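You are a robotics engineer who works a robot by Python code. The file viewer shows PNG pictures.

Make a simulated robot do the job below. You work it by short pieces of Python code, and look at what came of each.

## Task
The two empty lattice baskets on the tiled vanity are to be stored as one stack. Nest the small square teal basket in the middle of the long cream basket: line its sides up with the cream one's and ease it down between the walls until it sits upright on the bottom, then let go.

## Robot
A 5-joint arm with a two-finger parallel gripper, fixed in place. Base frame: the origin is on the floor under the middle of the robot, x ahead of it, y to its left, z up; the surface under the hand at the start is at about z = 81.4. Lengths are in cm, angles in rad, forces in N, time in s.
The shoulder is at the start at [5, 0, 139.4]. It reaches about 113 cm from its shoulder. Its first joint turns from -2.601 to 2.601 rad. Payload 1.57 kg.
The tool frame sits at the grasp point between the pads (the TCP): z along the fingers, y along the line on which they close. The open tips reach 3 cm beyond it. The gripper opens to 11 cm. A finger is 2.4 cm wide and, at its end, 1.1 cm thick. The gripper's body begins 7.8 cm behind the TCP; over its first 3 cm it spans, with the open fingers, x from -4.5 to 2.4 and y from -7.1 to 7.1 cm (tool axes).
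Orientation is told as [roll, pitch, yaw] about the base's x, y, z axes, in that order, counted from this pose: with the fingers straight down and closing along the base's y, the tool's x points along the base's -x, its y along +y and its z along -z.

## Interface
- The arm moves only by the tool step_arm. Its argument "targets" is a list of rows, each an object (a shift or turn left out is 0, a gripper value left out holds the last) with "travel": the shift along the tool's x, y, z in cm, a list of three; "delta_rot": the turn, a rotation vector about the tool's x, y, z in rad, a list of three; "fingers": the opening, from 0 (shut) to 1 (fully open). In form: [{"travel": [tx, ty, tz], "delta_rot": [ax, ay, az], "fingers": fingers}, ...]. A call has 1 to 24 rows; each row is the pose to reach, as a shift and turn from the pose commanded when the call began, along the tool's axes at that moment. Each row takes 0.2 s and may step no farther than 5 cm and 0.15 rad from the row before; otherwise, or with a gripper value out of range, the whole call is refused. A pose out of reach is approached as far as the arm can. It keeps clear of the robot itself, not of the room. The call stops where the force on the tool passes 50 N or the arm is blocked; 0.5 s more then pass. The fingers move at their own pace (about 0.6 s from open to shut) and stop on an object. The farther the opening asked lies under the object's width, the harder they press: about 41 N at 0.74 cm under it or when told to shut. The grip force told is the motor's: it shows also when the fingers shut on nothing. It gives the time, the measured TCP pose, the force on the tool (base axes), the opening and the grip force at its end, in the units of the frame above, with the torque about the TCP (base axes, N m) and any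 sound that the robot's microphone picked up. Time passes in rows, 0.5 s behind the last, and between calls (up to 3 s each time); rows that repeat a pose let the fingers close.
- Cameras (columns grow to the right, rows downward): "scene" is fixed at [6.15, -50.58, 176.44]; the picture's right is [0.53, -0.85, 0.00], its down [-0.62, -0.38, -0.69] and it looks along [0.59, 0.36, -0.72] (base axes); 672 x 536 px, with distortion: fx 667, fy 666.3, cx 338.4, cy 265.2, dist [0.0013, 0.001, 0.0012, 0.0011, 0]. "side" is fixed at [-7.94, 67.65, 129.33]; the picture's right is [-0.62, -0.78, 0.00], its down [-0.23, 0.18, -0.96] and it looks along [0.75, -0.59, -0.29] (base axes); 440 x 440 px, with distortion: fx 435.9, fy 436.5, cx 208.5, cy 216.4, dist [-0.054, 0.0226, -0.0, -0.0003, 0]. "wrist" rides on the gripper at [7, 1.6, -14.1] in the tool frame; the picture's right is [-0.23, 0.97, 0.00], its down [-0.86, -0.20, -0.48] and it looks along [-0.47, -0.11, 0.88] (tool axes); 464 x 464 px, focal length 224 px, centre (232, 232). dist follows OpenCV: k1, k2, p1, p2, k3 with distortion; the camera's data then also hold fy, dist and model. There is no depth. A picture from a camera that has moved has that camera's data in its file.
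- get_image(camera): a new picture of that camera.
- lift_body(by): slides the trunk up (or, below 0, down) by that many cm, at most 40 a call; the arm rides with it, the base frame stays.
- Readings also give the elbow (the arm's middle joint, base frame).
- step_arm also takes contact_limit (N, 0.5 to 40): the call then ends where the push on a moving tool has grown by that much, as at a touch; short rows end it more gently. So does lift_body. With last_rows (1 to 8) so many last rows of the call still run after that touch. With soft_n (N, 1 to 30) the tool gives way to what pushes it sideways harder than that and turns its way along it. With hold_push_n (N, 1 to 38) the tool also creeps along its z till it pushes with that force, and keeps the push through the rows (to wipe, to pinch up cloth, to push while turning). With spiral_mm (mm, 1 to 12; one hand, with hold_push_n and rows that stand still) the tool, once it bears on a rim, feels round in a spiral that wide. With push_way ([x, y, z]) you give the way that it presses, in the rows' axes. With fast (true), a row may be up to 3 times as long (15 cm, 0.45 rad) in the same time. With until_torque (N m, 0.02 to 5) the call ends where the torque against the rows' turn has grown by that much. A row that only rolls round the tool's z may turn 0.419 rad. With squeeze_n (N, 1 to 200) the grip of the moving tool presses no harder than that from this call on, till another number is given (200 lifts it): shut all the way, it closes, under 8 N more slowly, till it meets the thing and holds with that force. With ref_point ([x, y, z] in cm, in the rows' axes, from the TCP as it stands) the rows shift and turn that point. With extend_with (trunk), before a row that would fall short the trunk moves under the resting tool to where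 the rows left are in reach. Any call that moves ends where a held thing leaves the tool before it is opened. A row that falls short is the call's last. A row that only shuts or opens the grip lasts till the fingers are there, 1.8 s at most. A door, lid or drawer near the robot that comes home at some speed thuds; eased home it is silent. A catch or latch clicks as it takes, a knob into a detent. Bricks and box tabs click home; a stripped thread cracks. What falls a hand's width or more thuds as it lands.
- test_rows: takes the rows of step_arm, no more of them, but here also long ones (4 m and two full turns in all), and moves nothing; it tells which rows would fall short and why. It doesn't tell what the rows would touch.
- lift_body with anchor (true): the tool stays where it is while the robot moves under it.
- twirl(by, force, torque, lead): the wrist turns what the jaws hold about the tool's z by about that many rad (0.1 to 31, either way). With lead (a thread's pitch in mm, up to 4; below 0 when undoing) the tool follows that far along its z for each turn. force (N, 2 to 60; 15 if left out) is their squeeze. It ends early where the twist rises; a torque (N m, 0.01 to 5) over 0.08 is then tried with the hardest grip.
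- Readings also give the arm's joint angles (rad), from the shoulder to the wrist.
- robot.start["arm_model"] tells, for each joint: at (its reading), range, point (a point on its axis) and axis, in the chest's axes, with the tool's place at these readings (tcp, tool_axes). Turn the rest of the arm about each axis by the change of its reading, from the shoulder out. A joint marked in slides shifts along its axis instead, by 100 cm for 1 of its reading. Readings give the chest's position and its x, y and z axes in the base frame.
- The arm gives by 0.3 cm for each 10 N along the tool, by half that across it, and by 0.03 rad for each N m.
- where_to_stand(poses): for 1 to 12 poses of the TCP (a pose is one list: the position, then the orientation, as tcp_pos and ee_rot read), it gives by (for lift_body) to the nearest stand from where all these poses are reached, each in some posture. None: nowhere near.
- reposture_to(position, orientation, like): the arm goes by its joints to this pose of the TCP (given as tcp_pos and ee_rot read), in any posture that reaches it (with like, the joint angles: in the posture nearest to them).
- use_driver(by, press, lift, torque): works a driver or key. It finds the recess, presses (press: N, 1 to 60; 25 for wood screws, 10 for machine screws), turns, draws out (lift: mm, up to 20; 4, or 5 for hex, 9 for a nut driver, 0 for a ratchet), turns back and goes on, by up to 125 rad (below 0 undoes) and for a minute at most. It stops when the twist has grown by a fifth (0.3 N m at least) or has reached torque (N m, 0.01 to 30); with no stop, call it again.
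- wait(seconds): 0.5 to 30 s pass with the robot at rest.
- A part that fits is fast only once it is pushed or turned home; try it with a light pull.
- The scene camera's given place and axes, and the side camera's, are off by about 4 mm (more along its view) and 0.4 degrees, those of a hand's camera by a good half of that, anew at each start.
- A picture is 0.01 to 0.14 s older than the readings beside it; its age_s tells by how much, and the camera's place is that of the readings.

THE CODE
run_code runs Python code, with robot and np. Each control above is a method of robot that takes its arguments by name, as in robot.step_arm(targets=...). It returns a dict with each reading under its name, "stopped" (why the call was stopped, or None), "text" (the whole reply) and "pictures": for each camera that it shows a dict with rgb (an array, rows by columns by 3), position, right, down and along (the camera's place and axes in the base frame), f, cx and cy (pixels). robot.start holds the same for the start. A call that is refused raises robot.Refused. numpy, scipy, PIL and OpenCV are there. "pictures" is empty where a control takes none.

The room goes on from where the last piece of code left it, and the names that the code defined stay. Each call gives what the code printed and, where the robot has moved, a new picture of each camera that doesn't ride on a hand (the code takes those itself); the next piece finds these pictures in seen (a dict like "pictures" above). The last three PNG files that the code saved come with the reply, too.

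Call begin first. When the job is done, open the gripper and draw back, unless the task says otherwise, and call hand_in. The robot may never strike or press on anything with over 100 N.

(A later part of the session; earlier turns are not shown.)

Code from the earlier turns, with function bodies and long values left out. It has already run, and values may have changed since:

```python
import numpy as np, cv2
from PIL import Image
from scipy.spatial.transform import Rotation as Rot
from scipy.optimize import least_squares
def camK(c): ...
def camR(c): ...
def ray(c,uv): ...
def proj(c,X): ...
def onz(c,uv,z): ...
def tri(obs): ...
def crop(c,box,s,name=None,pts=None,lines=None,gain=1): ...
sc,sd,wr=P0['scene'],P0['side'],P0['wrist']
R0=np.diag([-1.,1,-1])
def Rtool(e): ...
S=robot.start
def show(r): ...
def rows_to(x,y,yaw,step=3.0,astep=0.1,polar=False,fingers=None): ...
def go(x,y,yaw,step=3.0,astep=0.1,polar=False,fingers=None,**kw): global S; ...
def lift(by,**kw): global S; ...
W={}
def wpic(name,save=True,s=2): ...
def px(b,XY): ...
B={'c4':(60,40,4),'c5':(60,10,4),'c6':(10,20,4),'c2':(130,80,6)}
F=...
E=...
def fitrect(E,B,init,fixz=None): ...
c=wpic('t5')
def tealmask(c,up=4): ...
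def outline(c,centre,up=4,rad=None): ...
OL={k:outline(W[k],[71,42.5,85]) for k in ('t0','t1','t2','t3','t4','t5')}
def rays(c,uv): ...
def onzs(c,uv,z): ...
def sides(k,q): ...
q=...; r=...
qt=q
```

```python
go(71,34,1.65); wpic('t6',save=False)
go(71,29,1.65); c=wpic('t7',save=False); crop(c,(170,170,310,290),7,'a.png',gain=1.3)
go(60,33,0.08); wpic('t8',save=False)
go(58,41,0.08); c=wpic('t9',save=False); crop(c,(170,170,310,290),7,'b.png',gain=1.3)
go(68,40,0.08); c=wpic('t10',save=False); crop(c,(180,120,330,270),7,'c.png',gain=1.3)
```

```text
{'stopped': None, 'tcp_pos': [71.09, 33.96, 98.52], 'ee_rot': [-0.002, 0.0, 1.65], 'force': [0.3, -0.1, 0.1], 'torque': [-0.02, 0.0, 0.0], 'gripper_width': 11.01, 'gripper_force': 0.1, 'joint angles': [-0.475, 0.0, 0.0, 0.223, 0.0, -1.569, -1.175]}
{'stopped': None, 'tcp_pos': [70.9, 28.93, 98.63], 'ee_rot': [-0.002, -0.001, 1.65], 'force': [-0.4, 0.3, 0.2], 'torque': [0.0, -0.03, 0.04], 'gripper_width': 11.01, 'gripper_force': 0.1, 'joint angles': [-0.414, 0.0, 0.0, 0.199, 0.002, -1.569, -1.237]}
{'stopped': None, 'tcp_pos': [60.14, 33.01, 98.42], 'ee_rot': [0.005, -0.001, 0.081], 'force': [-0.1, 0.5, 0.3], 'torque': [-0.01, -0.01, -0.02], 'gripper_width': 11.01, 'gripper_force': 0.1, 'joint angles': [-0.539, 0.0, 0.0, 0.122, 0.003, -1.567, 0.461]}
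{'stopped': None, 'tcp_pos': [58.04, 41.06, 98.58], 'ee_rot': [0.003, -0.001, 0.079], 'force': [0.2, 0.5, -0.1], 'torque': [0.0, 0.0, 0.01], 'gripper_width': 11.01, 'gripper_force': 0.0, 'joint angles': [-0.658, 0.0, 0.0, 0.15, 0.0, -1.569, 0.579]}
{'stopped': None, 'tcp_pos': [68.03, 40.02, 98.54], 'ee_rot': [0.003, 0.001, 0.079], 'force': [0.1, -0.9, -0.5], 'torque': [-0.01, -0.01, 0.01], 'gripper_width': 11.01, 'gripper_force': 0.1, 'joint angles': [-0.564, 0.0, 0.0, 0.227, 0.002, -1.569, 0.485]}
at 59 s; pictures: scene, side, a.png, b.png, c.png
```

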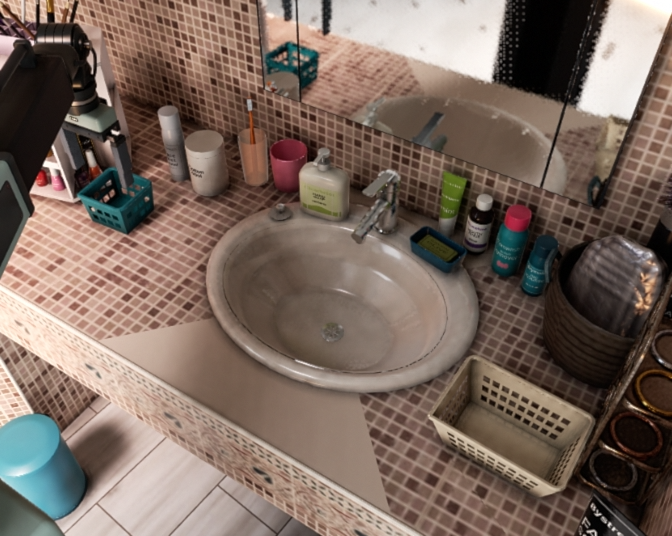

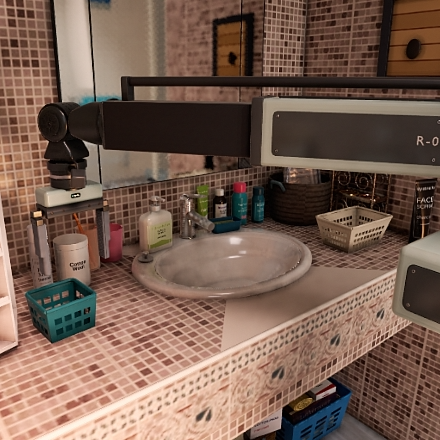

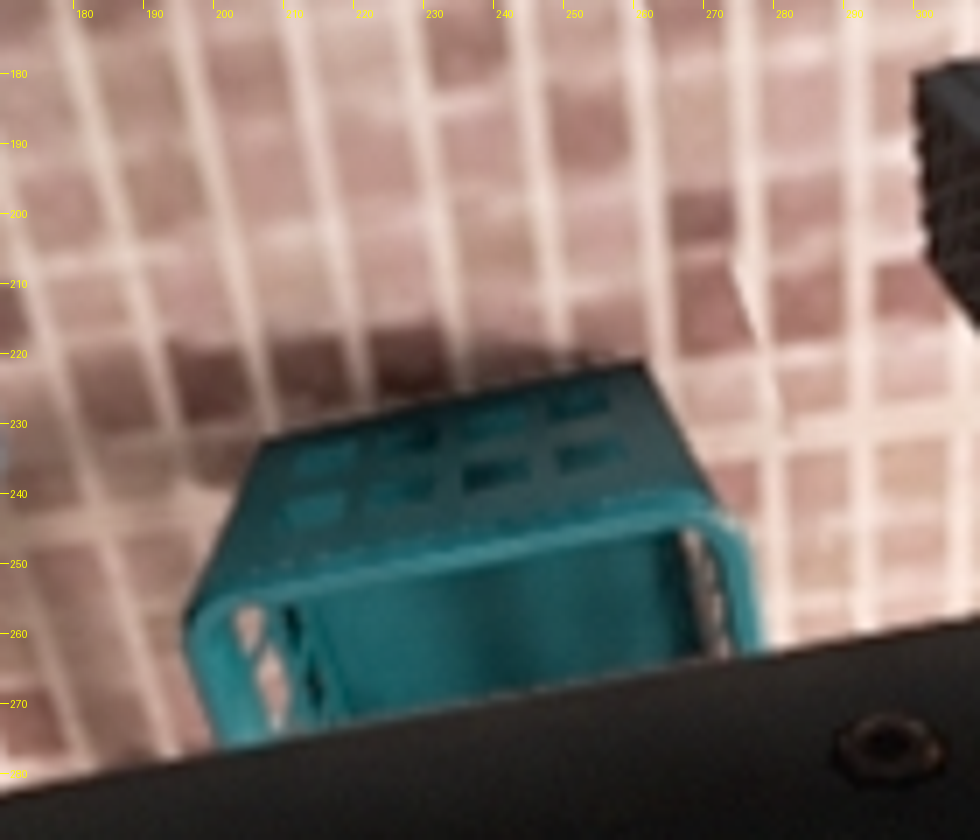

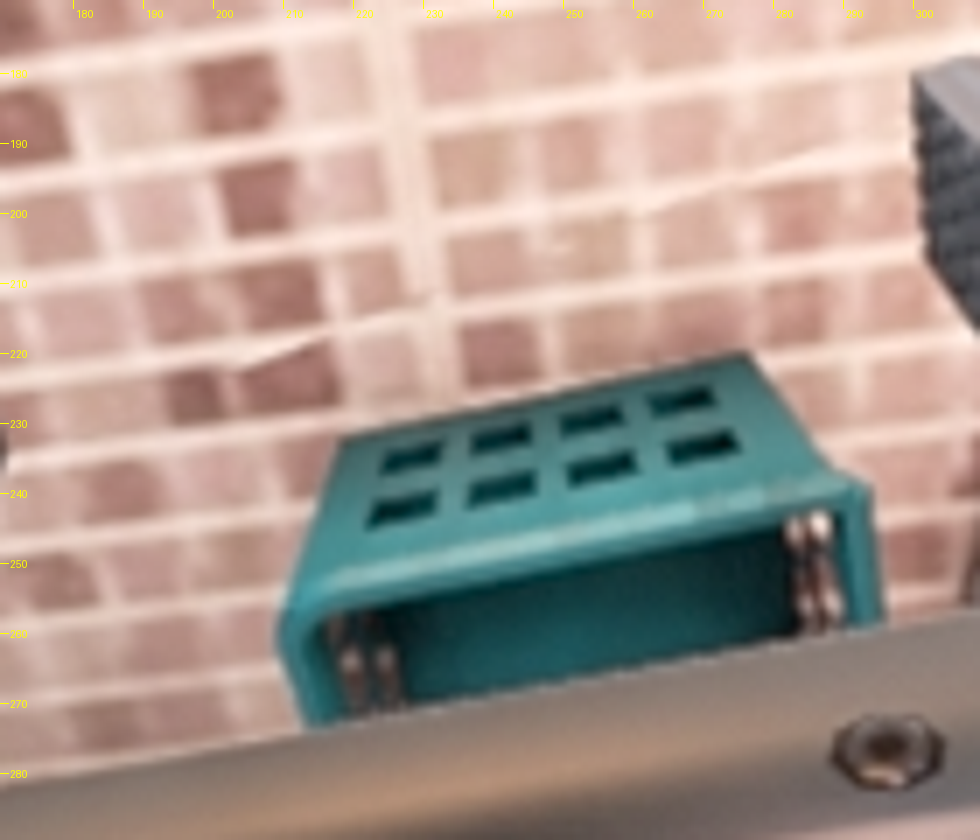

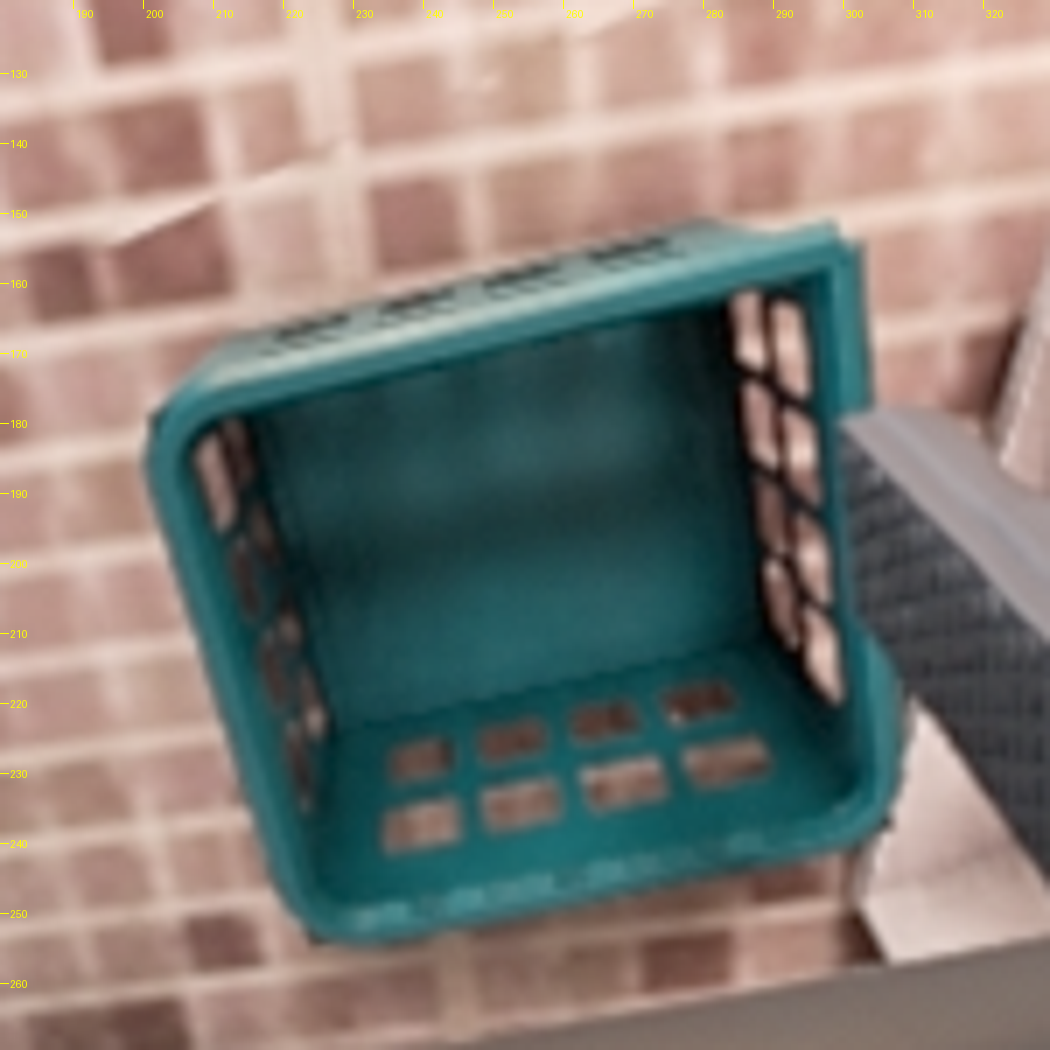

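```python
B.update({'t7':(170,170,7),'t9':(170,170,7),'t10':(180,120,7),'t5':(150,110,7),'t4':(160,140,7),'t1':(200,80,9)})
for z in (81.4,82):
    a,b=onz(W['t7'],px(B['t7'],(262,440)),z),onz(W['t7'],px(B['t7'],(643,362)),z); print(z,a,b,np.linalg.norm(a-b))
    a,b=onz(W['t9'],px(B['t9'],(340,437)),z),onz(W['t9'],px(B['t9'],(748,351)),z); print(z,a,b,np.linalg.norm(a-b))
def rect(c,x0,x1,y0,y1,z,res=0.08):
    xs=np.arange(x0,x1,res); ys=np.arange(y0,y1,res)
    X,Y=np.meshgrid(xs,ys,indexing='ij'); Pn=np.c_[X.ravel(),Y.ravel(),np.full(X.size,z)]
    Q=(Pn-np.array(c['position']))@camR(c).T
    if 'dist' in c: uv=proj(c,Pn)
    else: uv=np.c_[c['cx']+c['f']*Q[:,0]/Q[:,2],c['cy']+c['f']*Q[:,1]/Q[:,2]]
    uv[Q[:,2]<1]=-10
    u=uv[:,0].reshape(X.shape).astype(np.float32); v=uv[:,1].reshape(X.shape).astype(np.float32)
    return cv2.remap(c['rgb'],u,v,cv2.INTER_CUBIC),u,v
ks=['t0','t1','t2','t3','t4','t5','t6','t7','t8','t9','t10']
ims=[cv2.resize(rect(W[k],48,86,20,56,81.8)[0],None,fx=.7,fy=.7) for k in ks]; ims.append(ims[0]*0)
Image.fromarray(np.vstack([np.hstack(ims[i*4:i*4+4]) for i in range(3)])).save('a.png')
```

```text
81.4 [76.47 38.06 81.4 ] [67.73 37.38 81.4 ] 8.77111963939986
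81.4 [67.49 37.38 81.4 ] [66.71 46.68 81.4 ] 9.327903988464886
82 [76.34 37.75 82.  ] [67.77 37.08 82.  ] 8.602821852906741
82 [67.17 37.47 82.  ] [66.41 46.59 82.  ] 9.148922779859872
at 59 s; pictures: a.png
```

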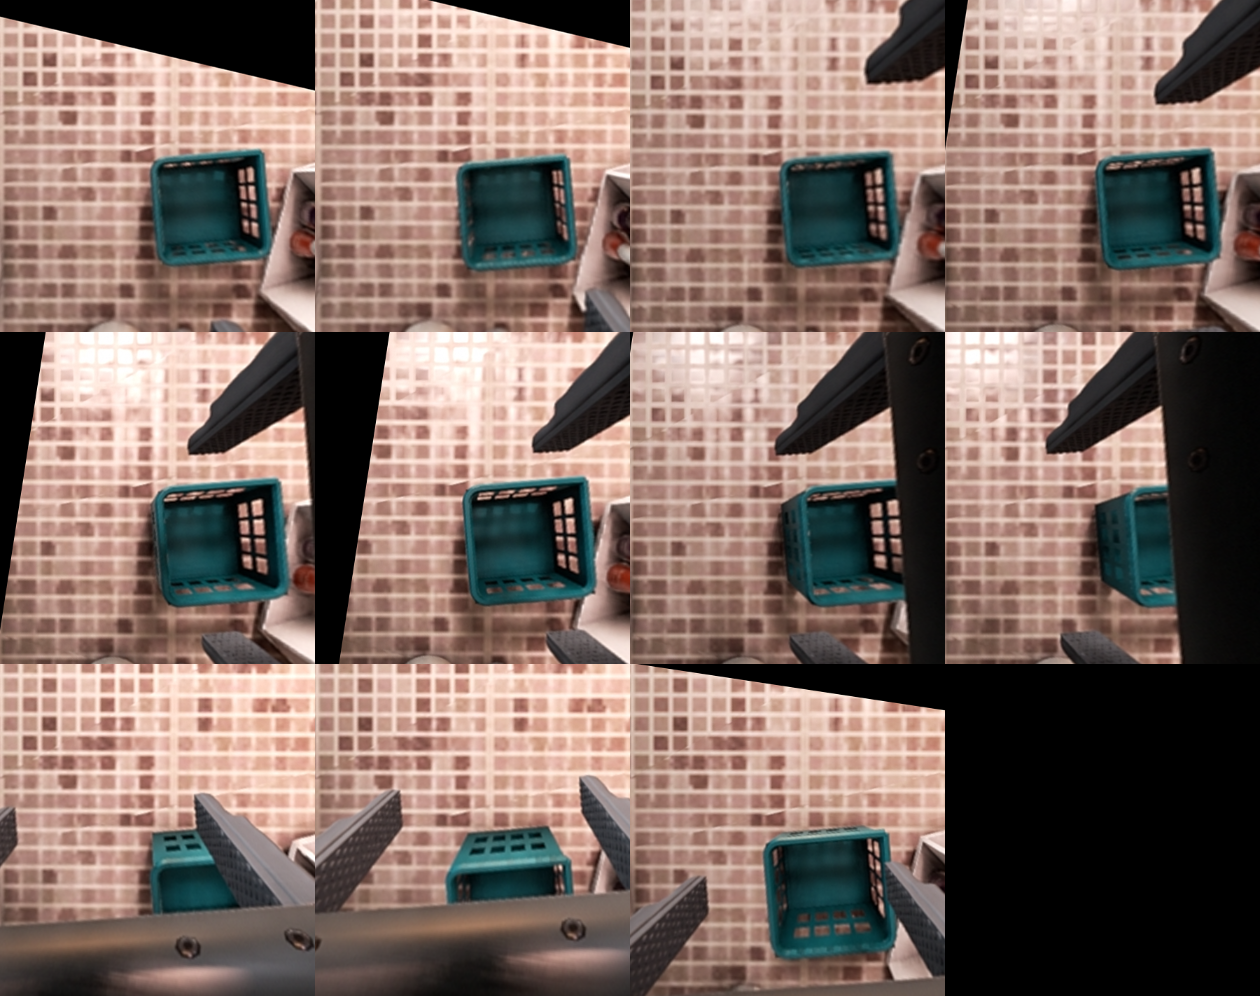

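```python
def gray(a): 
    g=cv2.cvtColor(a,cv2.COLOR_RGB2GRAY).astype(np.float32); return cv2.GaussianBlur(g,(0,0),1.0)-cv2.GaussianBlur(g,(0,0),12)
def matches(ks,ref,box,zt=81.4,res=0.08,h=22,sr=9,thr=0.8):
    Rr={k:rect(W[k],*box,zt,res) for k in ks}; G={k:gray(Rr[k][0]) for k in ks}
    tr=[]
    H,Wd=G[ref].shape
    for i in range(h+sr,H-h-sr,26):
        for j in range(h+sr,Wd-h-sr,26):
            def ok(k,i,j):
                a=Rr[k][0][i-h:i+h+1,j-h:j+h+1].astype(int)
                return (a[...,0]-a[...,1]).min()>-3 and a.sum(2).min()>60 and (a[...,0]-a[...,2]).mean()>15
            if not ok(ref,i,j): continue
            t=G[ref][i-h:i+h+1,j-h:j+h+1]; o={ref:(Rr[ref][1][i,j],Rr[ref][2][i,j])}
            for k in ks:
                if k==ref or not ok(k,i,j): continue
                m=cv2.matchTemplate(G[k][i-h-sr:i+h+sr+1,j-h-sr:j+h+sr+1],t,cv2.TM_CCOEFF_NORMED)
                a,b=np.unravel_index(m.argmax(),m.shape)
                if m[a,b]<thr or a in(0,2*sr) or b in(0,2*sr): continue
                da=.5*(m[a-1,b]-m[a+1,b])/(m[a-1,b]-2*m[a,b]+m[a+1,b]); db=.5*(m[a,b-1]-m[a,b+1])/(m[a,b-1]-2*m[a,b]+m[a,b+1])
                X=[box[0]+(i+a-sr+da)*res,box[2]+(j+b-sr+db)*res,zt]
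                o[k]=tuple(proj(W[k],X)[0])
            if len(o)>=3: tr.append(o)
    return tr
W['t0']['tcp']=np.array(robot.start['tcp_pos']);W['t0']['rot']=np.array(robot.start['ee_rot'])
tr=matches(ks,'t1',(48,84,20,50),thr=0.72)
kc=['c1','c2','c3','c4','c5','c6']
tr2=matches(kc,'c2',(44,78,-60,-26),thr=0.75)
print(len(tr),len(tr2),{k:sum(k in o for o in tr+tr2) for k in ks+kc})
allk=ks+kc
def adj(c,m,d=np.zeros(6)):
    Rt=Rtool(c['rot']); c2=dict(c)
    dR=Rot.from_rotvec(d[3:]).as_matrix()@Rot.from_rotvec(Rt@m[3:6]).as_matrix()
    c2['position']=np.array(c['position'])+Rt@m[:3]+d[:3]
    for a in('right','down','along'): c2[a]=dR@np.array(c[a])
    return c2
obs={k:(np.array([i for i,o in enumerate(tr+tr2) if k in o]),np.array([o[k] for o in tr+tr2 if k in o],float)) for k in allk}
NT=len(tr)+len(tr2)
def res(x):
    m=x[:6]; zt=x[6]; D=x[7:].reshape(-1,6)
    Ps={k:onzs(adj(W[k],m,D[i]),obs[k][1],zt)[:,:2] for i,k in enumerate(allk)}
    s=np.zeros((NT,2));n=np.zeros(NT)
    for k in allk: s[obs[k][0]]+=Ps[k]; n[obs[k][0]]+=1
    s/=n[:,None]
    o=[((Ps[k]-s[obs[k][0]])/0.08).ravel() for k in allk]
    o+=[m[:3]/0.25,m[3:]/0.004,(D[:,:3]/0.07).ravel(),(D[:,3:]/0.001).ravel(),[(zt-81.4)/0.2]]
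    return np.concatenate(o)
x0=np.zeros(7+6*len(allk));x0[6]=81.4
r=least_squares(res,x0,loss='soft_l1',x_scale='jac')
np.set_printoptions(precision=3,suppress=True)
print(r.x[:7],res(x0).std(),r.fun.std()); print(r.x[7:].reshape(-1,6))
MNT=r.x[:6]; ZT=r.x[6]
WA={k:adj(W[k],MNT,r.x[7:].reshape(-1,6)[i]) for i,k in enumerate(allk)}
```

```text
133 103 {'t0': 103, 't1': 133, 't2': 129, 't3': 105, 't4': 74, 't5': 67, 't6': 87, 't7': 79, 't8': 115, 't9': 97, 't10': 111, 'c1': 95, 'c2': 103, 'c3': 92, 'c4': 66, 'c5': 35, 'c6': 39}
[-0.177  0.078  0.285  0.002 -0.004 -0.002 81.542] 1.718571207469102 0.6696162314378017
[[-0.017  0.071 -0.061  0.001  0.     0.001]
 [-0.034 -0.075  0.025 -0.001  0.     0.   ]
 [-0.048 -0.016 -0.005  0.     0.    -0.   ]
 [ 0.019  0.076 -0.021  0.    -0.     0.   ]
 [-0.003  0.007  0.002 -0.    -0.     0.   ]
 [ 0.152 -0.125  0.02  -0.001 -0.    -0.   ]
 [-0.021 -0.033  0.031 -0.     0.    -0.001]
 [-0.032  0.068  0.012  0.001  0.     0.   ]
 [ 0.037  0.053  0.018  0.    -0.     0.001]
 [-0.002 -0.033 -0.009 -0.    -0.    -0.   ]
 [ 0.03  -0.011  0.053 -0.    -0.    -0.   ]
 [ 0.001 -0.052  0.196 -0.001 -0.     0.001]
 [ 0.005  0.025 -0.02   0.    -0.    -0.001]
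 [-0.048  0.049 -0.019  0.001  0.    -0.001]
 [ 0.008  0.011 -0.083  0.     0.     0.   ]
 [ 0.049 -0.026 -0.194 -0.     0.001 -0.   ]
 [-0.016 -0.008  0.013 -0.     0.     0.001]]
at 59 s; pictures: none, as the robot has not moved
```

```python
Wraw=dict(W); W.update(WA)
a,b=onz(W['t7'],px(B['t7'],(262,440)),ZT),onz(W['t7'],px(B['t7'],(643,362)),ZT); print(a,b,np.linalg.norm(a-b))
a2,b2=onz(W['t9'],px(B['t9'],(340,437)),ZT),onz(W['t9'],px(B['t9'],(748,351)),ZT); print(a2,b2,np.linalg.norm(a2-b2))
print('centre',(a+b2)/2)
FC=[]
for i in range(5):
    X,e=tri([(W[k],px(B[k],F[k][i])) for k in F]); FC.append(X); print(X,np.abs(e).max())
FC=np.array(FC); print('centre',FC[:4].mean(0))
print('len',np.linalg.norm(FC[0]-FC[1]),np.linalg.norm(FC[3]-FC[2]),'wid',np.linalg.norm(FC[0]-FC[3]),np.linalg.norm(FC[1]-FC[2]))
qc,f=fitrect(E,B,[63,-45,0,6.7,10,91]); print('cream rim',qc,f.std())
OL={k:outline(W[k],[71,42.5,85]) for k in ('t0','t1','t2','t3','t4','t5','t10')}
q=qt.copy()
for it in range(2):
    M={k:sides(k,q)[2] for k in OL}
    for k in ('t2','t3','t4','t5'): M[k][1][:]=False
    M['t1'][0][:]=False; M['t10'][0][:]=False; M['t10'][3][:]=False
    def res2(q):
        o=[]
        for k in OL:
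            a,b,_=sides(k,q); m=M[k]
            o+= [-a[m[0]]-q[3],-b[m[1]]-q[4],a[m[2]]-q[3],b[m[3]]-q[4]]
        return np.concatenate(o)
    rr=least_squares(res2,q,loss='soft_l1',f_scale=0.1); q=rr.x
print('teal rim',q,rr.fun.std())
for k in OL:
    a,b,m=sides(k,q); print(k,[round(float(np.median(x)),2) for x in (a[m[0]],a[m[2]],b[m[1]],b[m[3]])])
qt=q
# notch corner of teal rim, wall top corners
print('notch',tri([(W['t1'],px(B['t1'],(727,203))),(W['t10'],px(B['t10'],(840,240))),(W['t4'],px(B['t4'],(860,727))),(W['t5'],px(B['t5'],(918,781)))]))
print('walltop +x,-y',tri([(W['t4'],px(B['t4'],(120,298))),(W['t5'],px(B['t5'],(127,288))),(W['t7'],px(B['t7'],(186,612))),(W['t10'],px(B['t10'],(312,940)))]))
print('walltop -x,-y',tri([(W['t4'],px(B['t4'],(765,152))),(W['t5'],px(B['t5'],(808,110))),(W['t10'],px(B['t10'],(152,415)))]))
print('walltop +x,+y',tri([(W['t4'],px(B['t4'],(315,835))),(W['t5'],px(B['t5'],(343,895))),(W['t10'],px(B['t10'],(888,826)))]))
```

```text
[76.295 38.301 81.542] [67.644 37.598 81.542] 8.679780011449617
[67.607 37.465 81.542] [66.808 46.649 81.542] 9.218878691209268
centre [71.551 42.475 81.542]
[ 59.436 -37.576  82.18 ] 0.5
[ 58.644 -52.723  81.944] 0.9
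[ 67.364 -53.401  82.191] 0.8
[ 68.359 -37.913  81.774] 0.6
[ 57.212 -35.166  90.199] 0.5
centre [ 63.451 -45.403  82.022]
len 15.169455344175029 15.525885134793835 wid 8.939382221609085 8.750599532390392
cream rim [ 63.355 -45.49   -0.05    7.027  10.323  90.423] 0.07748414100467428
teal rim [71.472 42.417  0.089  5.28   5.508 88.924] 0.049763397846708544
t0 [-5.29, 5.28, -5.57, 5.51]
t1 [-5.27, 5.26, -5.49, 5.5]
t2 [-5.28, 5.27, -5.6, 5.47]
t3 [-5.29, 5.27, -5.67, 5.51]
t4 [-5.28, 5.27, -5.77, 5.5]
t5 [-5.27, 5.28, -5.59, 5.48]
t10 [-5.64, 5.31, -5.48, 5.24]
notch (array([66.   , 47.253, 88.791]), [array([0. , 0.1]), array([ 0.1, -0.2]), array([-0. ,  0.4]), array([ 0.1, -0.5])])
walltop +x,-y (array([76.841, 37.727, 88.909]), [array([ 0.1, -0.1]), array([ 0. , -0.1]), array([-0.1, -0. ]), array([0.1, 0.1])])
walltop -x,-y (array([67.013, 36.928, 89.041]), [array([-0.2, -0.6]), array([0.6, 0.5]), array([0.1, 0.3])])
walltop +x,+y (array([76.006, 48.023, 88.849]), [array([-0., -0.]), array([ 0., -0.]), array([0., 0.])])
at 59 s; pictures: none, as the robot has not moved
```

```python
def Rz(a): return Rot.from_rotvec([0,0,a]).as_matrix()
def Rgoal(yaw,tilt=0,pitch=0):
    # tilt: about tool x ; pitch: about tool y
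    return Rz(yaw)@R0@Rot.from_rotvec([tilt,pitch,0]).as_matrix()
def rows_pose(xy,Rg,step=3.0,astep=0.1,polar=False,fingers=None,nmin=1):
    p0=np.array(S['tcp_pos']); R=Rtool(S['ee_rot'])
    rv=Rot.from_matrix(R.T@Rg).as_rotvec()
    sh=np.array([5.,0]); a0=p0[:2]-sh; a1=np.array(xy)-sh
    r0,r1=np.linalg.norm(a0),np.linalg.norm(a1); t0,t1=np.arctan2(a0[1],a0[0]),np.arctan2(a1[1],a1[0])
    L=np.hypot(r1-r0,max(r0,r1)*(t1-t0)) if polar else np.linalg.norm(a1-a0)
    n=min(23,int(max(nmin,np.ceil(L/step*1.3),np.ceil(np.linalg.norm(rv)/astep*1.3))))
    rows=[]
    for i in range(1,n+1):
        u=i/n; s=0.6*(u*u*(3-2*u))+0.4*u
        if polar:
            rr=r0+(r1-r0)*s; tt=t0+(t1-t0)*s; q=rr*np.array([np.cos(tt),np.sin(tt)])
        else: q=a0+(a1-a0)*s
        Rn=R@Rot.from_rotvec(rv*s).as_matrix()
        d=np.r_[q-a0,23.8*(Rn[2,2]-R[2,2])]
        row={'travel':[float(v) for v in R.T@d],'delta_rot':[float(v) for v in rv*s]}
        if fingers is not None: row['fingers']=fingers
        rows.append(row)
    rows.append(dict(rows[-1])); return rows
def gop(xy,Rg,step=3.0,astep=0.1,polar=False,fingers=None,nmin=1,**kw):
    global S
    rows=rows_pose(xy,Rg,step,astep,polar,fingers,nmin)
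    t=robot.test_rows(targets=rows)['text']
    if 'every row' not in t: raise RuntimeError(t)
    S=robot.step_arm(targets=rows,**kw); show(S); return S
def wp(name,save=True):
    c=wpic(name,save); W[name]=adj(c,MNT); return W[name]
TH=0.087
ey=np.array([-np.sin(TH),np.cos(TH),0]); ex=np.array([np.cos(TH),np.sin(TH),0])
Rg=Rgoal(np.pi+TH,0.075); print(Rg)
gop([68,33],Rgoal(1.6),fingers=0.3)
gop([69,35],Rgoal(np.pi+TH))
wp('g0')
```

```text
[[ 0.996  0.087 -0.007]
 [ 0.087 -0.993  0.075]
 [ 0.    -0.075 -0.997]]
{'stopped': None, 'tcp_pos': [67.79, 33.05, 98.57], 'ee_rot': [0.001, 0.002, 1.598], 'force': [-0.6, 0.6, -0.2], 'torque': [0.03, -0.03, 0.02], 'gripper_width': 3.37, 'gripper_force': 0.2, 'joint angles': [-0.483, 0.0, 0.0, 0.19, -0.002, -1.571, -1.115]}
{'stopped': None, 'tcp_pos': [69.09, 34.9, 98.46], 'ee_rot': [0.0, 0.006, -3.05], 'force': [0.2, 0.1, -1.2], 'torque': [0.02, 0.0, -0.03], 'gripper_width': 3.37, 'gripper_force': 0.1, 'joint angles': [-0.501, 0.0, 0.0, 0.208, -0.003, -1.567, -2.731]}
at 68 s; pictures: scene, side, g0.png
```

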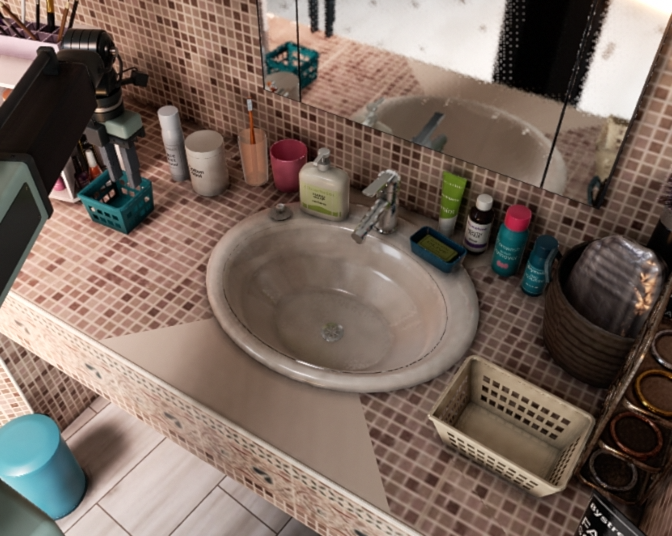

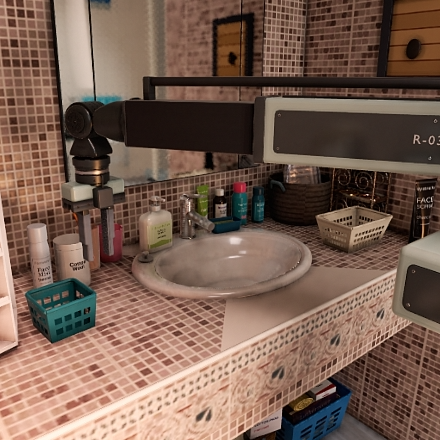

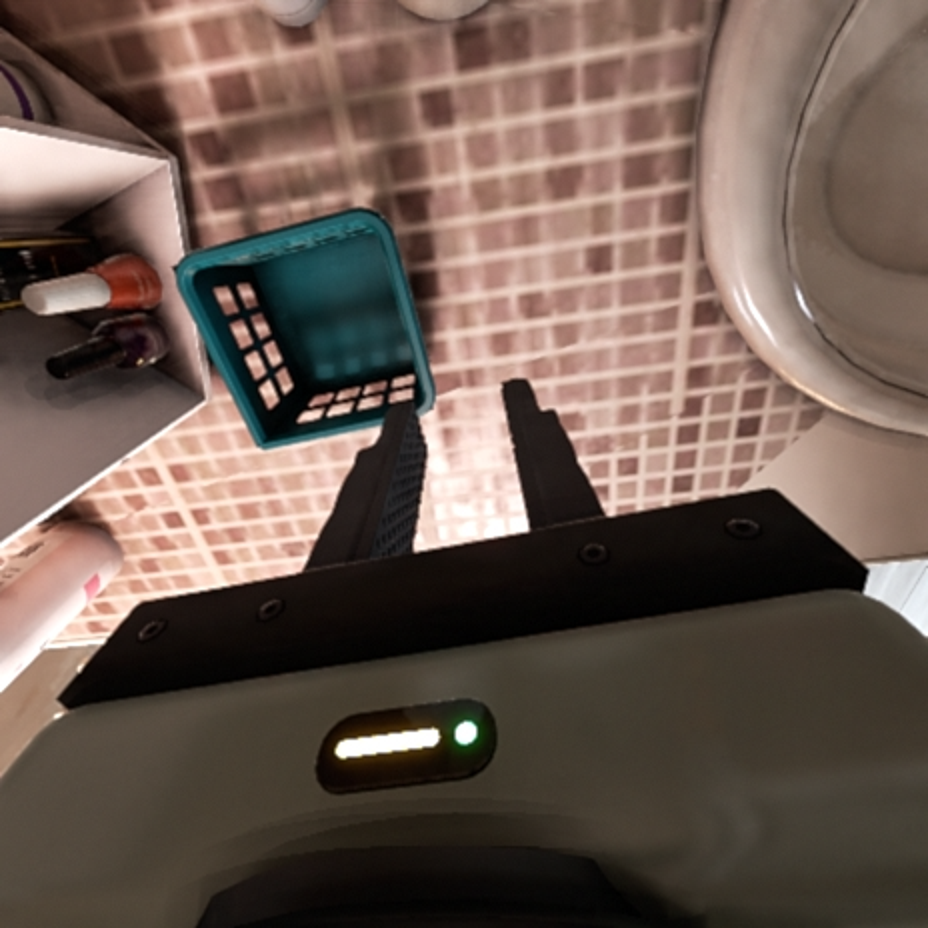

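```python
TC=np.array([71.5,42.44,81.5])
def boxloop(hx,hy,z): return np.array([[-hx,-hy,z],[hx,-hy,z],[hx,hy,z],[-hx,hy,z],[-hx,-hy,z]])
TEAL=[boxloop(4.34,4.61,0),boxloop(4.93,5.165,7.42),boxloop(5.26,5.49,7.42)]
def place(L,c,R): return [l@R.T+c for l in L]
G=TC-5.1*ey
gop(G[:2],Rg,step=1.5,astep=0.03)
lift(93.2-S['tcp_pos'][2],contact_limit=4)
c=wp('g1')
crop(c,(110,100,330,290),5,'a.png',lines=place(TEAL,TC,Rz(TH)),gain=1.3)
```

```text
{'stopped': None, 'tcp_pos': [71.86, 37.31, 98.71], 'ee_rot': [-0.074, -0.006, -3.053], 'force': [0.5, 0.4, 0.4], 'torque': [-0.02, 0.01, -0.01], 'gripper_width': 3.37, 'gripper_force': 0.1, 'joint angles': [-0.487, 0.0, 0.0, 0.241, 0.07, -1.546, -2.744]}
{'stopped': None, 'tcp_pos': [72.01, 37.3, 93.07], 'ee_rot': [-0.074, -0.004, -3.053], 'force': [-0.5, -0.7, 0.7], 'torque': [0.02, 0.0, 0.02], 'gripper_width': 3.37, 'gripper_force': 0.0, 'joint angles': [-0.487, 0.0, 0.0, 0.241, 0.07, -1.546, -2.742]}
at 73 s; pictures: scene, side, g1.png, a.png
```

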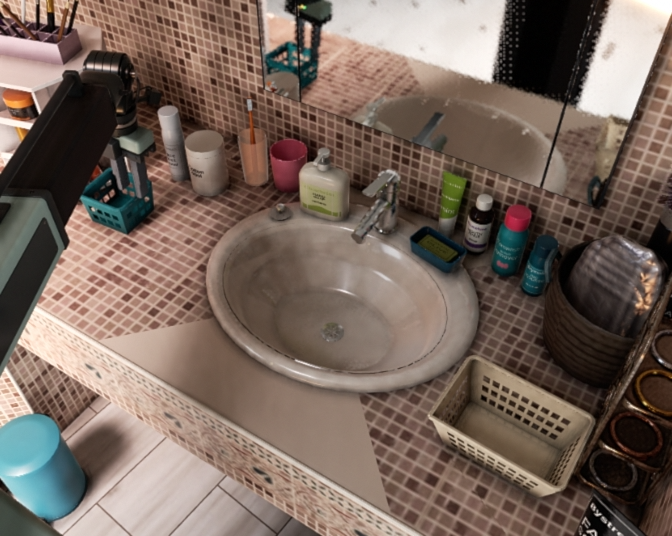

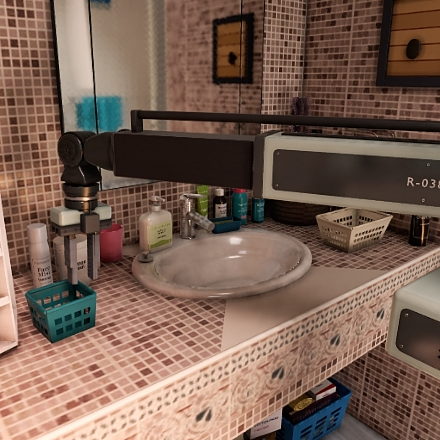

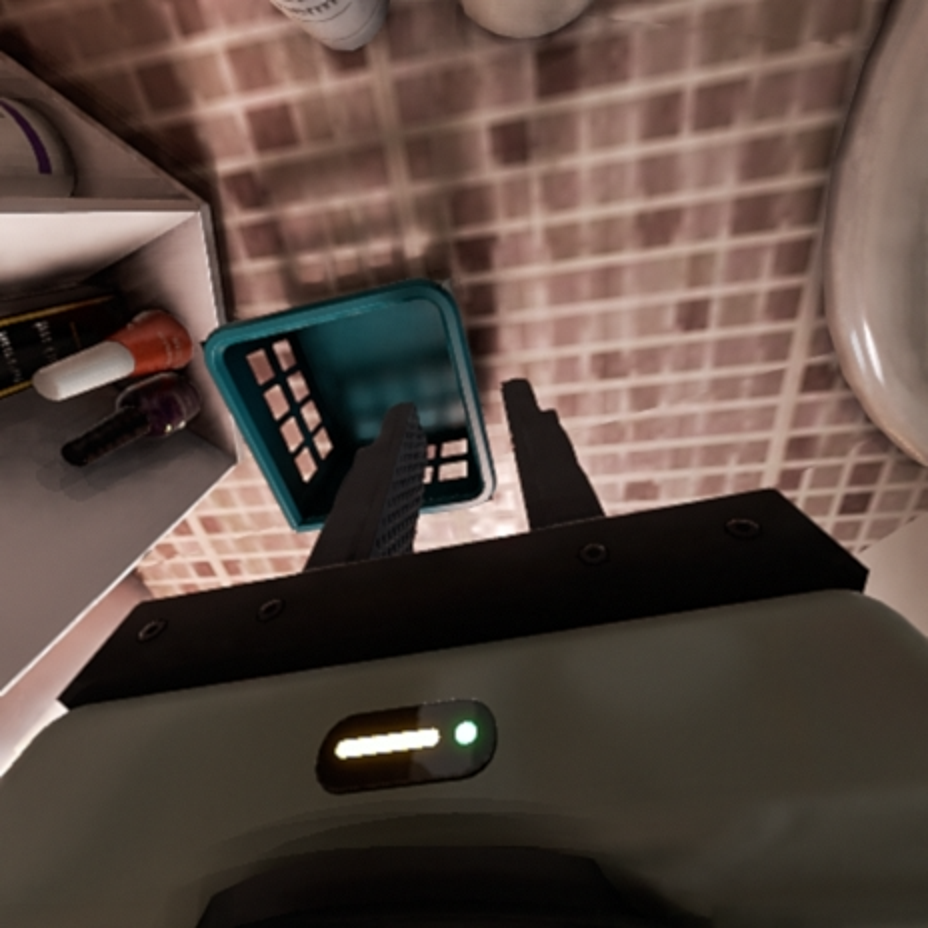

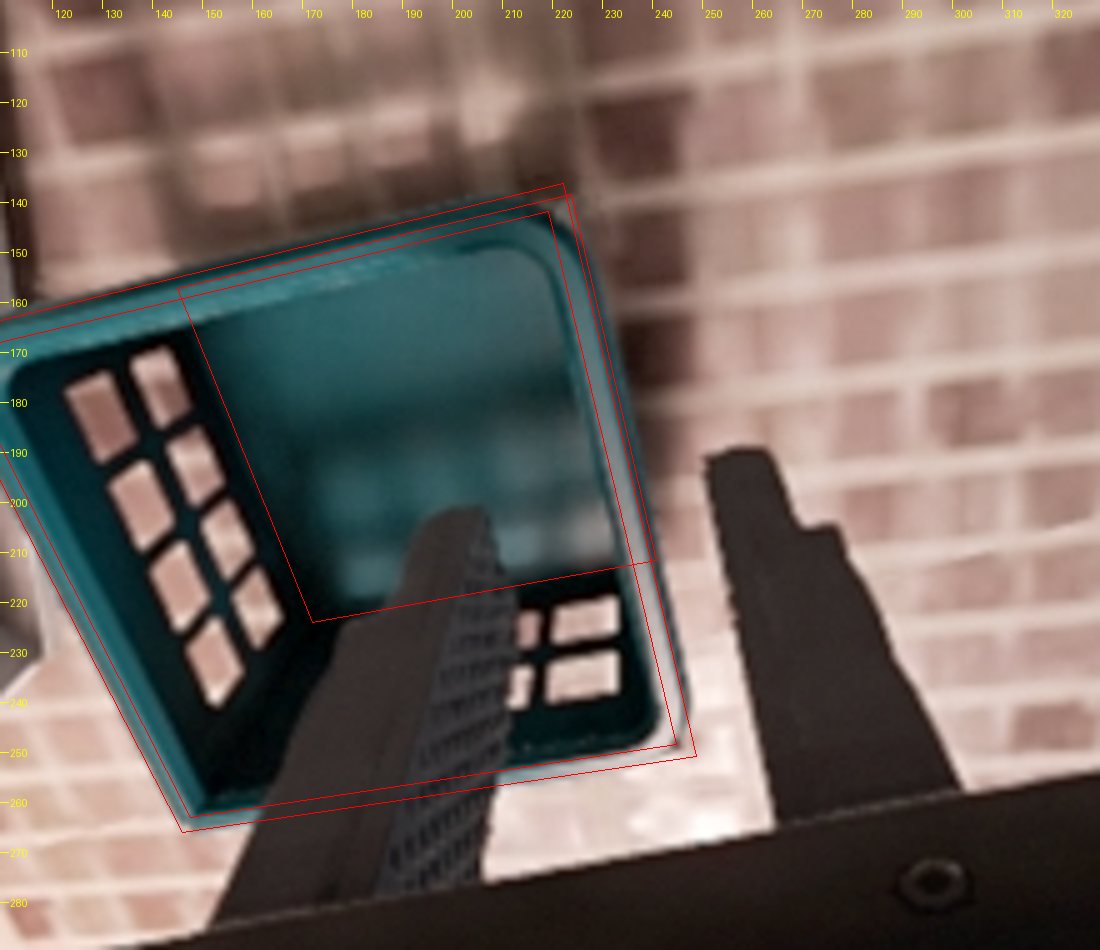

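```python
lift(88.2-93.15,contact_limit=4)
S=robot.step_arm(targets=[{'fingers':0.22},{'fingers':0.14},{'fingers':0.14},{'fingers':0.14}]); show(S)
c=wp('g2')
crop(c,(50,130,330,310),4,'a.png',lines=place(TEAL,TC,Rz(TH)),gain=1.3)
```

```text
{'stopped': None, 'tcp_pos': [71.84, 37.38, 88.18], 'ee_rot': [-0.074, -0.004, -3.053], 'force': [0.2, -1.2, 0.6], 'torque': [-0.03, 0.01, 0.0], 'gripper_width': 3.37, 'gripper_force': 0.1, 'joint angles': [-0.487, 0.0, 0.0, 0.241, 0.07, -1.546, -2.742]}
{'stopped': None, 'tcp_pos': [71.84, 37.37, 88.19], 'ee_rot': [-0.074, -0.004, -3.053], 'force': [0.7, -0.6, 0.4], 'torque': [0.01, 0.04, 0.0], 'gripper_width': 1.57, 'gripper_force': 0.0, 'joint angles': [-0.487, 0.0, 0.0, 0.241, 0.07, -1.546, -2.742]}
at 78 s; pictures: scene, side, g2.png, a.png
```

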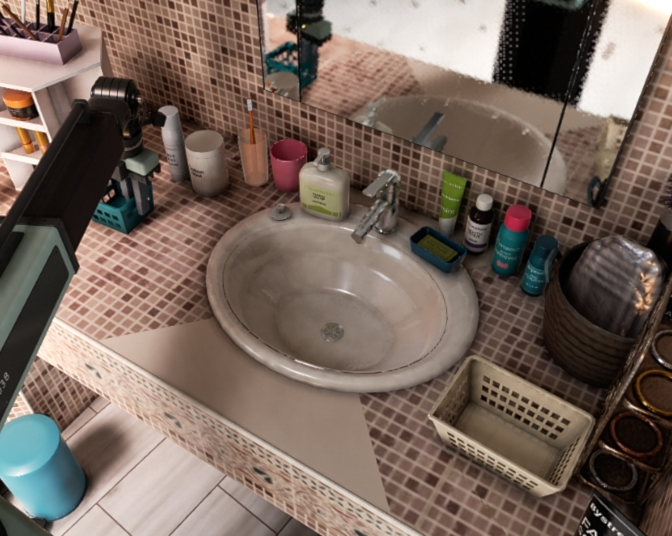

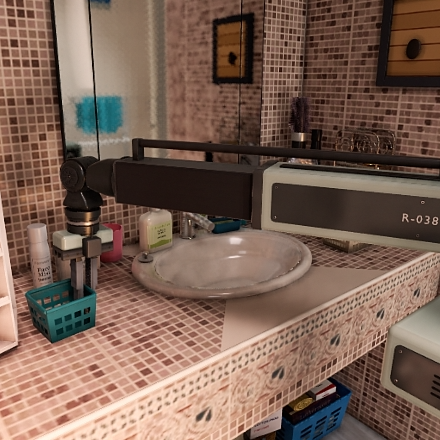

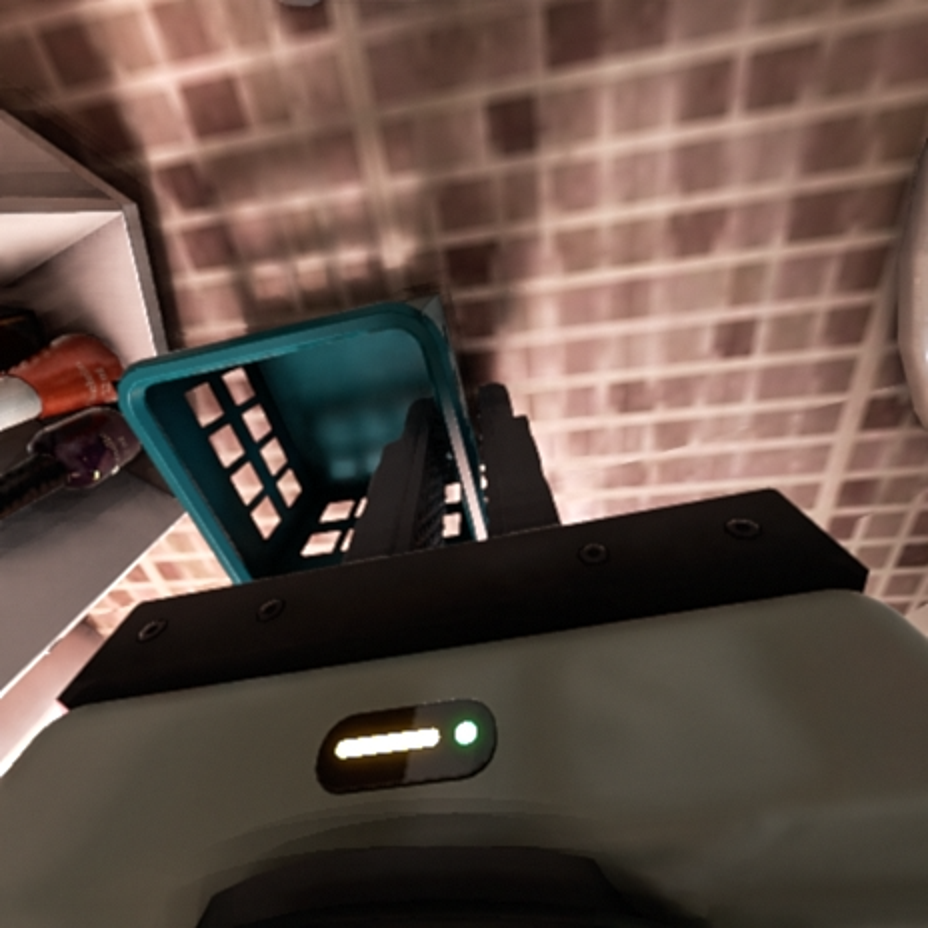

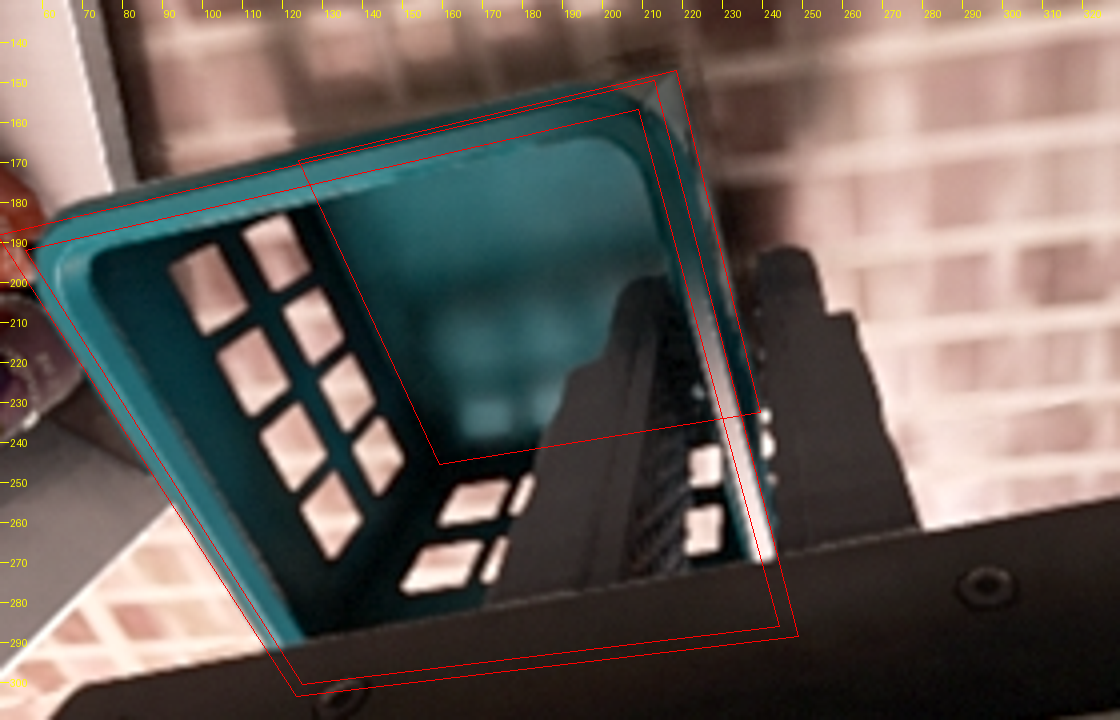

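```python
w0=robot.wait(seconds=1.5); print('tare',w0['force'],w0['torque'])
S=robot.step_arm(targets=[{'fingers':0.1},{'fingers':0.06},{'fingers':0.0}]+[{'fingers':0.0}]*6,squeeze_n=22); show(S)
c=wp('g3')
crop(c,(50,130,330,310),4,'a.png',lines=place(TEAL,TC,Rz(TH)),gain=1.3)
```

```text
tare [-0.2, -0.1, 0.1] [-0.04, 0.04, 0.02]
{'stopped': None, 'tcp_pos': [71.82, 37.38, 88.2], 'ee_rot': [-0.079, -0.004, -3.055], 'force': [0.4, 1.3, 0.2], 'torque': [0.06, 0.03, 0.01], 'gripper_width': 0.25, 'gripper_force': 21.4, 'joint angles': [-0.485, 0.0, 0.0, 0.239, 0.073, -1.545, -2.744]}
at 83 s; pictures: scene, side, g3.png, a.png
```

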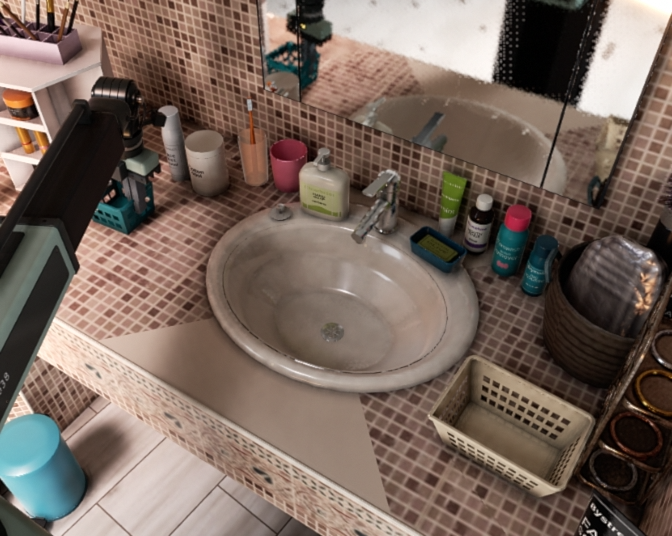

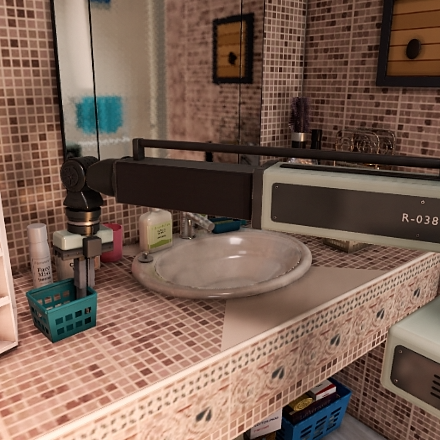

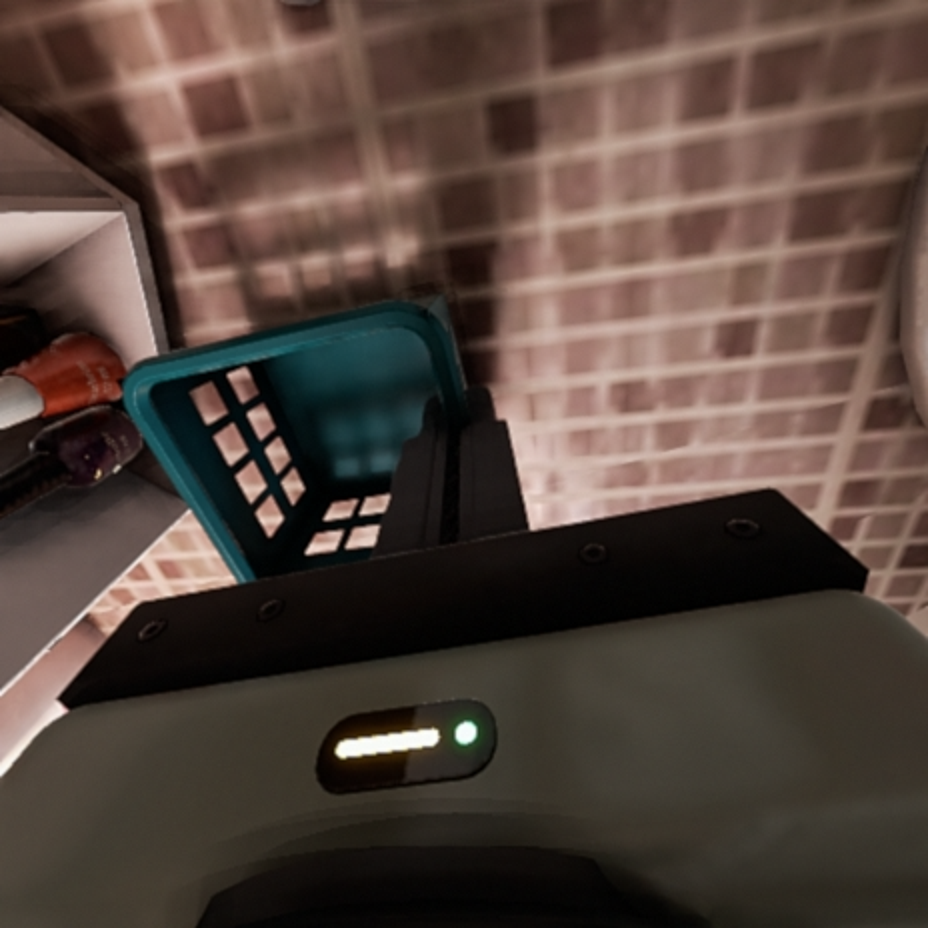

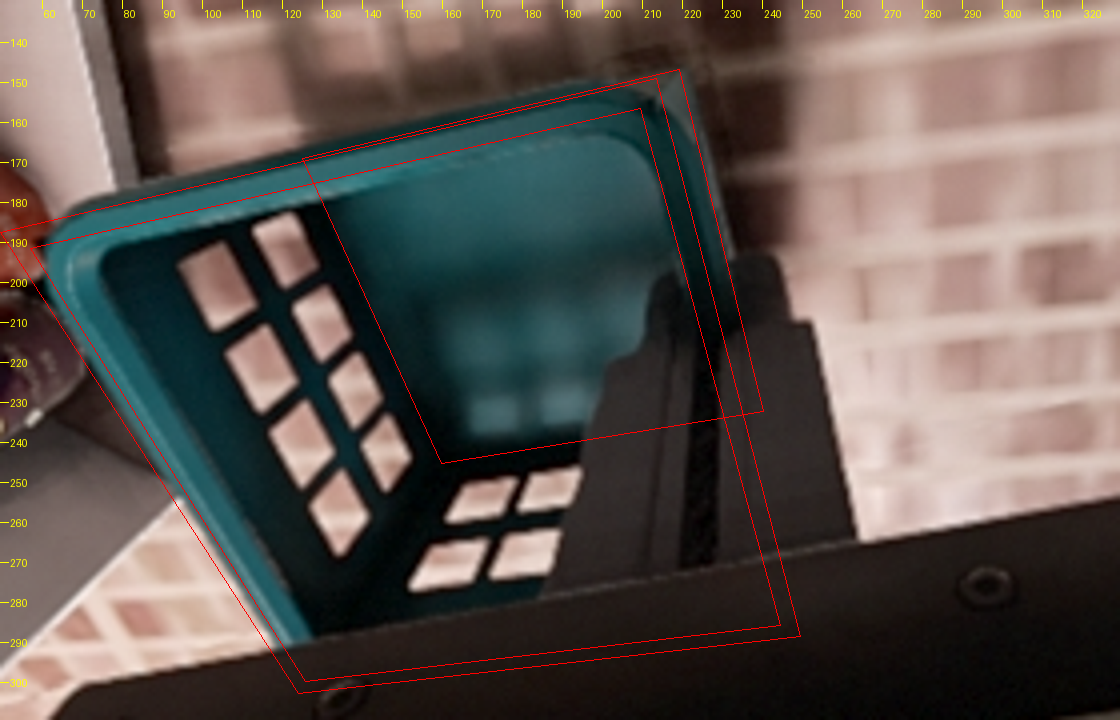

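```python
Sg=dict(S)
lift(4,contact_limit=8)
w1=robot.wait(seconds=1.5); print('load',w1['force'],w1['torque'])
c=wp('g4')
Rg0=Rtool(Sg['ee_rot']); 
Rio=Rg0.T@Rz(TH); pio=Rg0.T@(TC-0.15*ey-np.array(Sg['tcp_pos']))
def teal_pose(S): R=Rtool(S['ee_rot']); return np.array(S['tcp_pos'])+R@pio, R@Rio
print(pio,teal_pose(S))
crop(c,(50,130,330,310),4,'a.png',lines=place(TEAL,*teal_pose(S)),gain=1.3)
sdn=robot.get_image(camera='side')['pictures']['side']
crop(sdn,(10,230,120,350),8,'b.png',lines=place(TEAL,*teal_pose(S)),gain=1.3)
```

```text
{'stopped': None, 'tcp_pos': [71.98, 37.26, 92.12], 'ee_rot': [-0.075, -0.005, -3.054], 'force': [0.1, -0.2, -0.7], 'torque': [-0.05, 0.0, -0.02], 'gripper_width': 0.25, 'gripper_force': 21.0, 'joint angles': [-0.485, 0.0, 0.0, 0.239, 0.072, -1.545, -2.744]}
load [-0.7, -0.1, -0.8] [-0.01, -0.01, -0.01]
[ 0.146 -4.375  7.067] (array([71.664, 42.143, 85.4  ]), array([[ 0.996, -0.088,  0.001],
       [ 0.088,  0.996,  0.004],
       [-0.001, -0.004,  1.   ]]))
at 87 s; pictures: scene, side, g4.png, a.png, b.png
```

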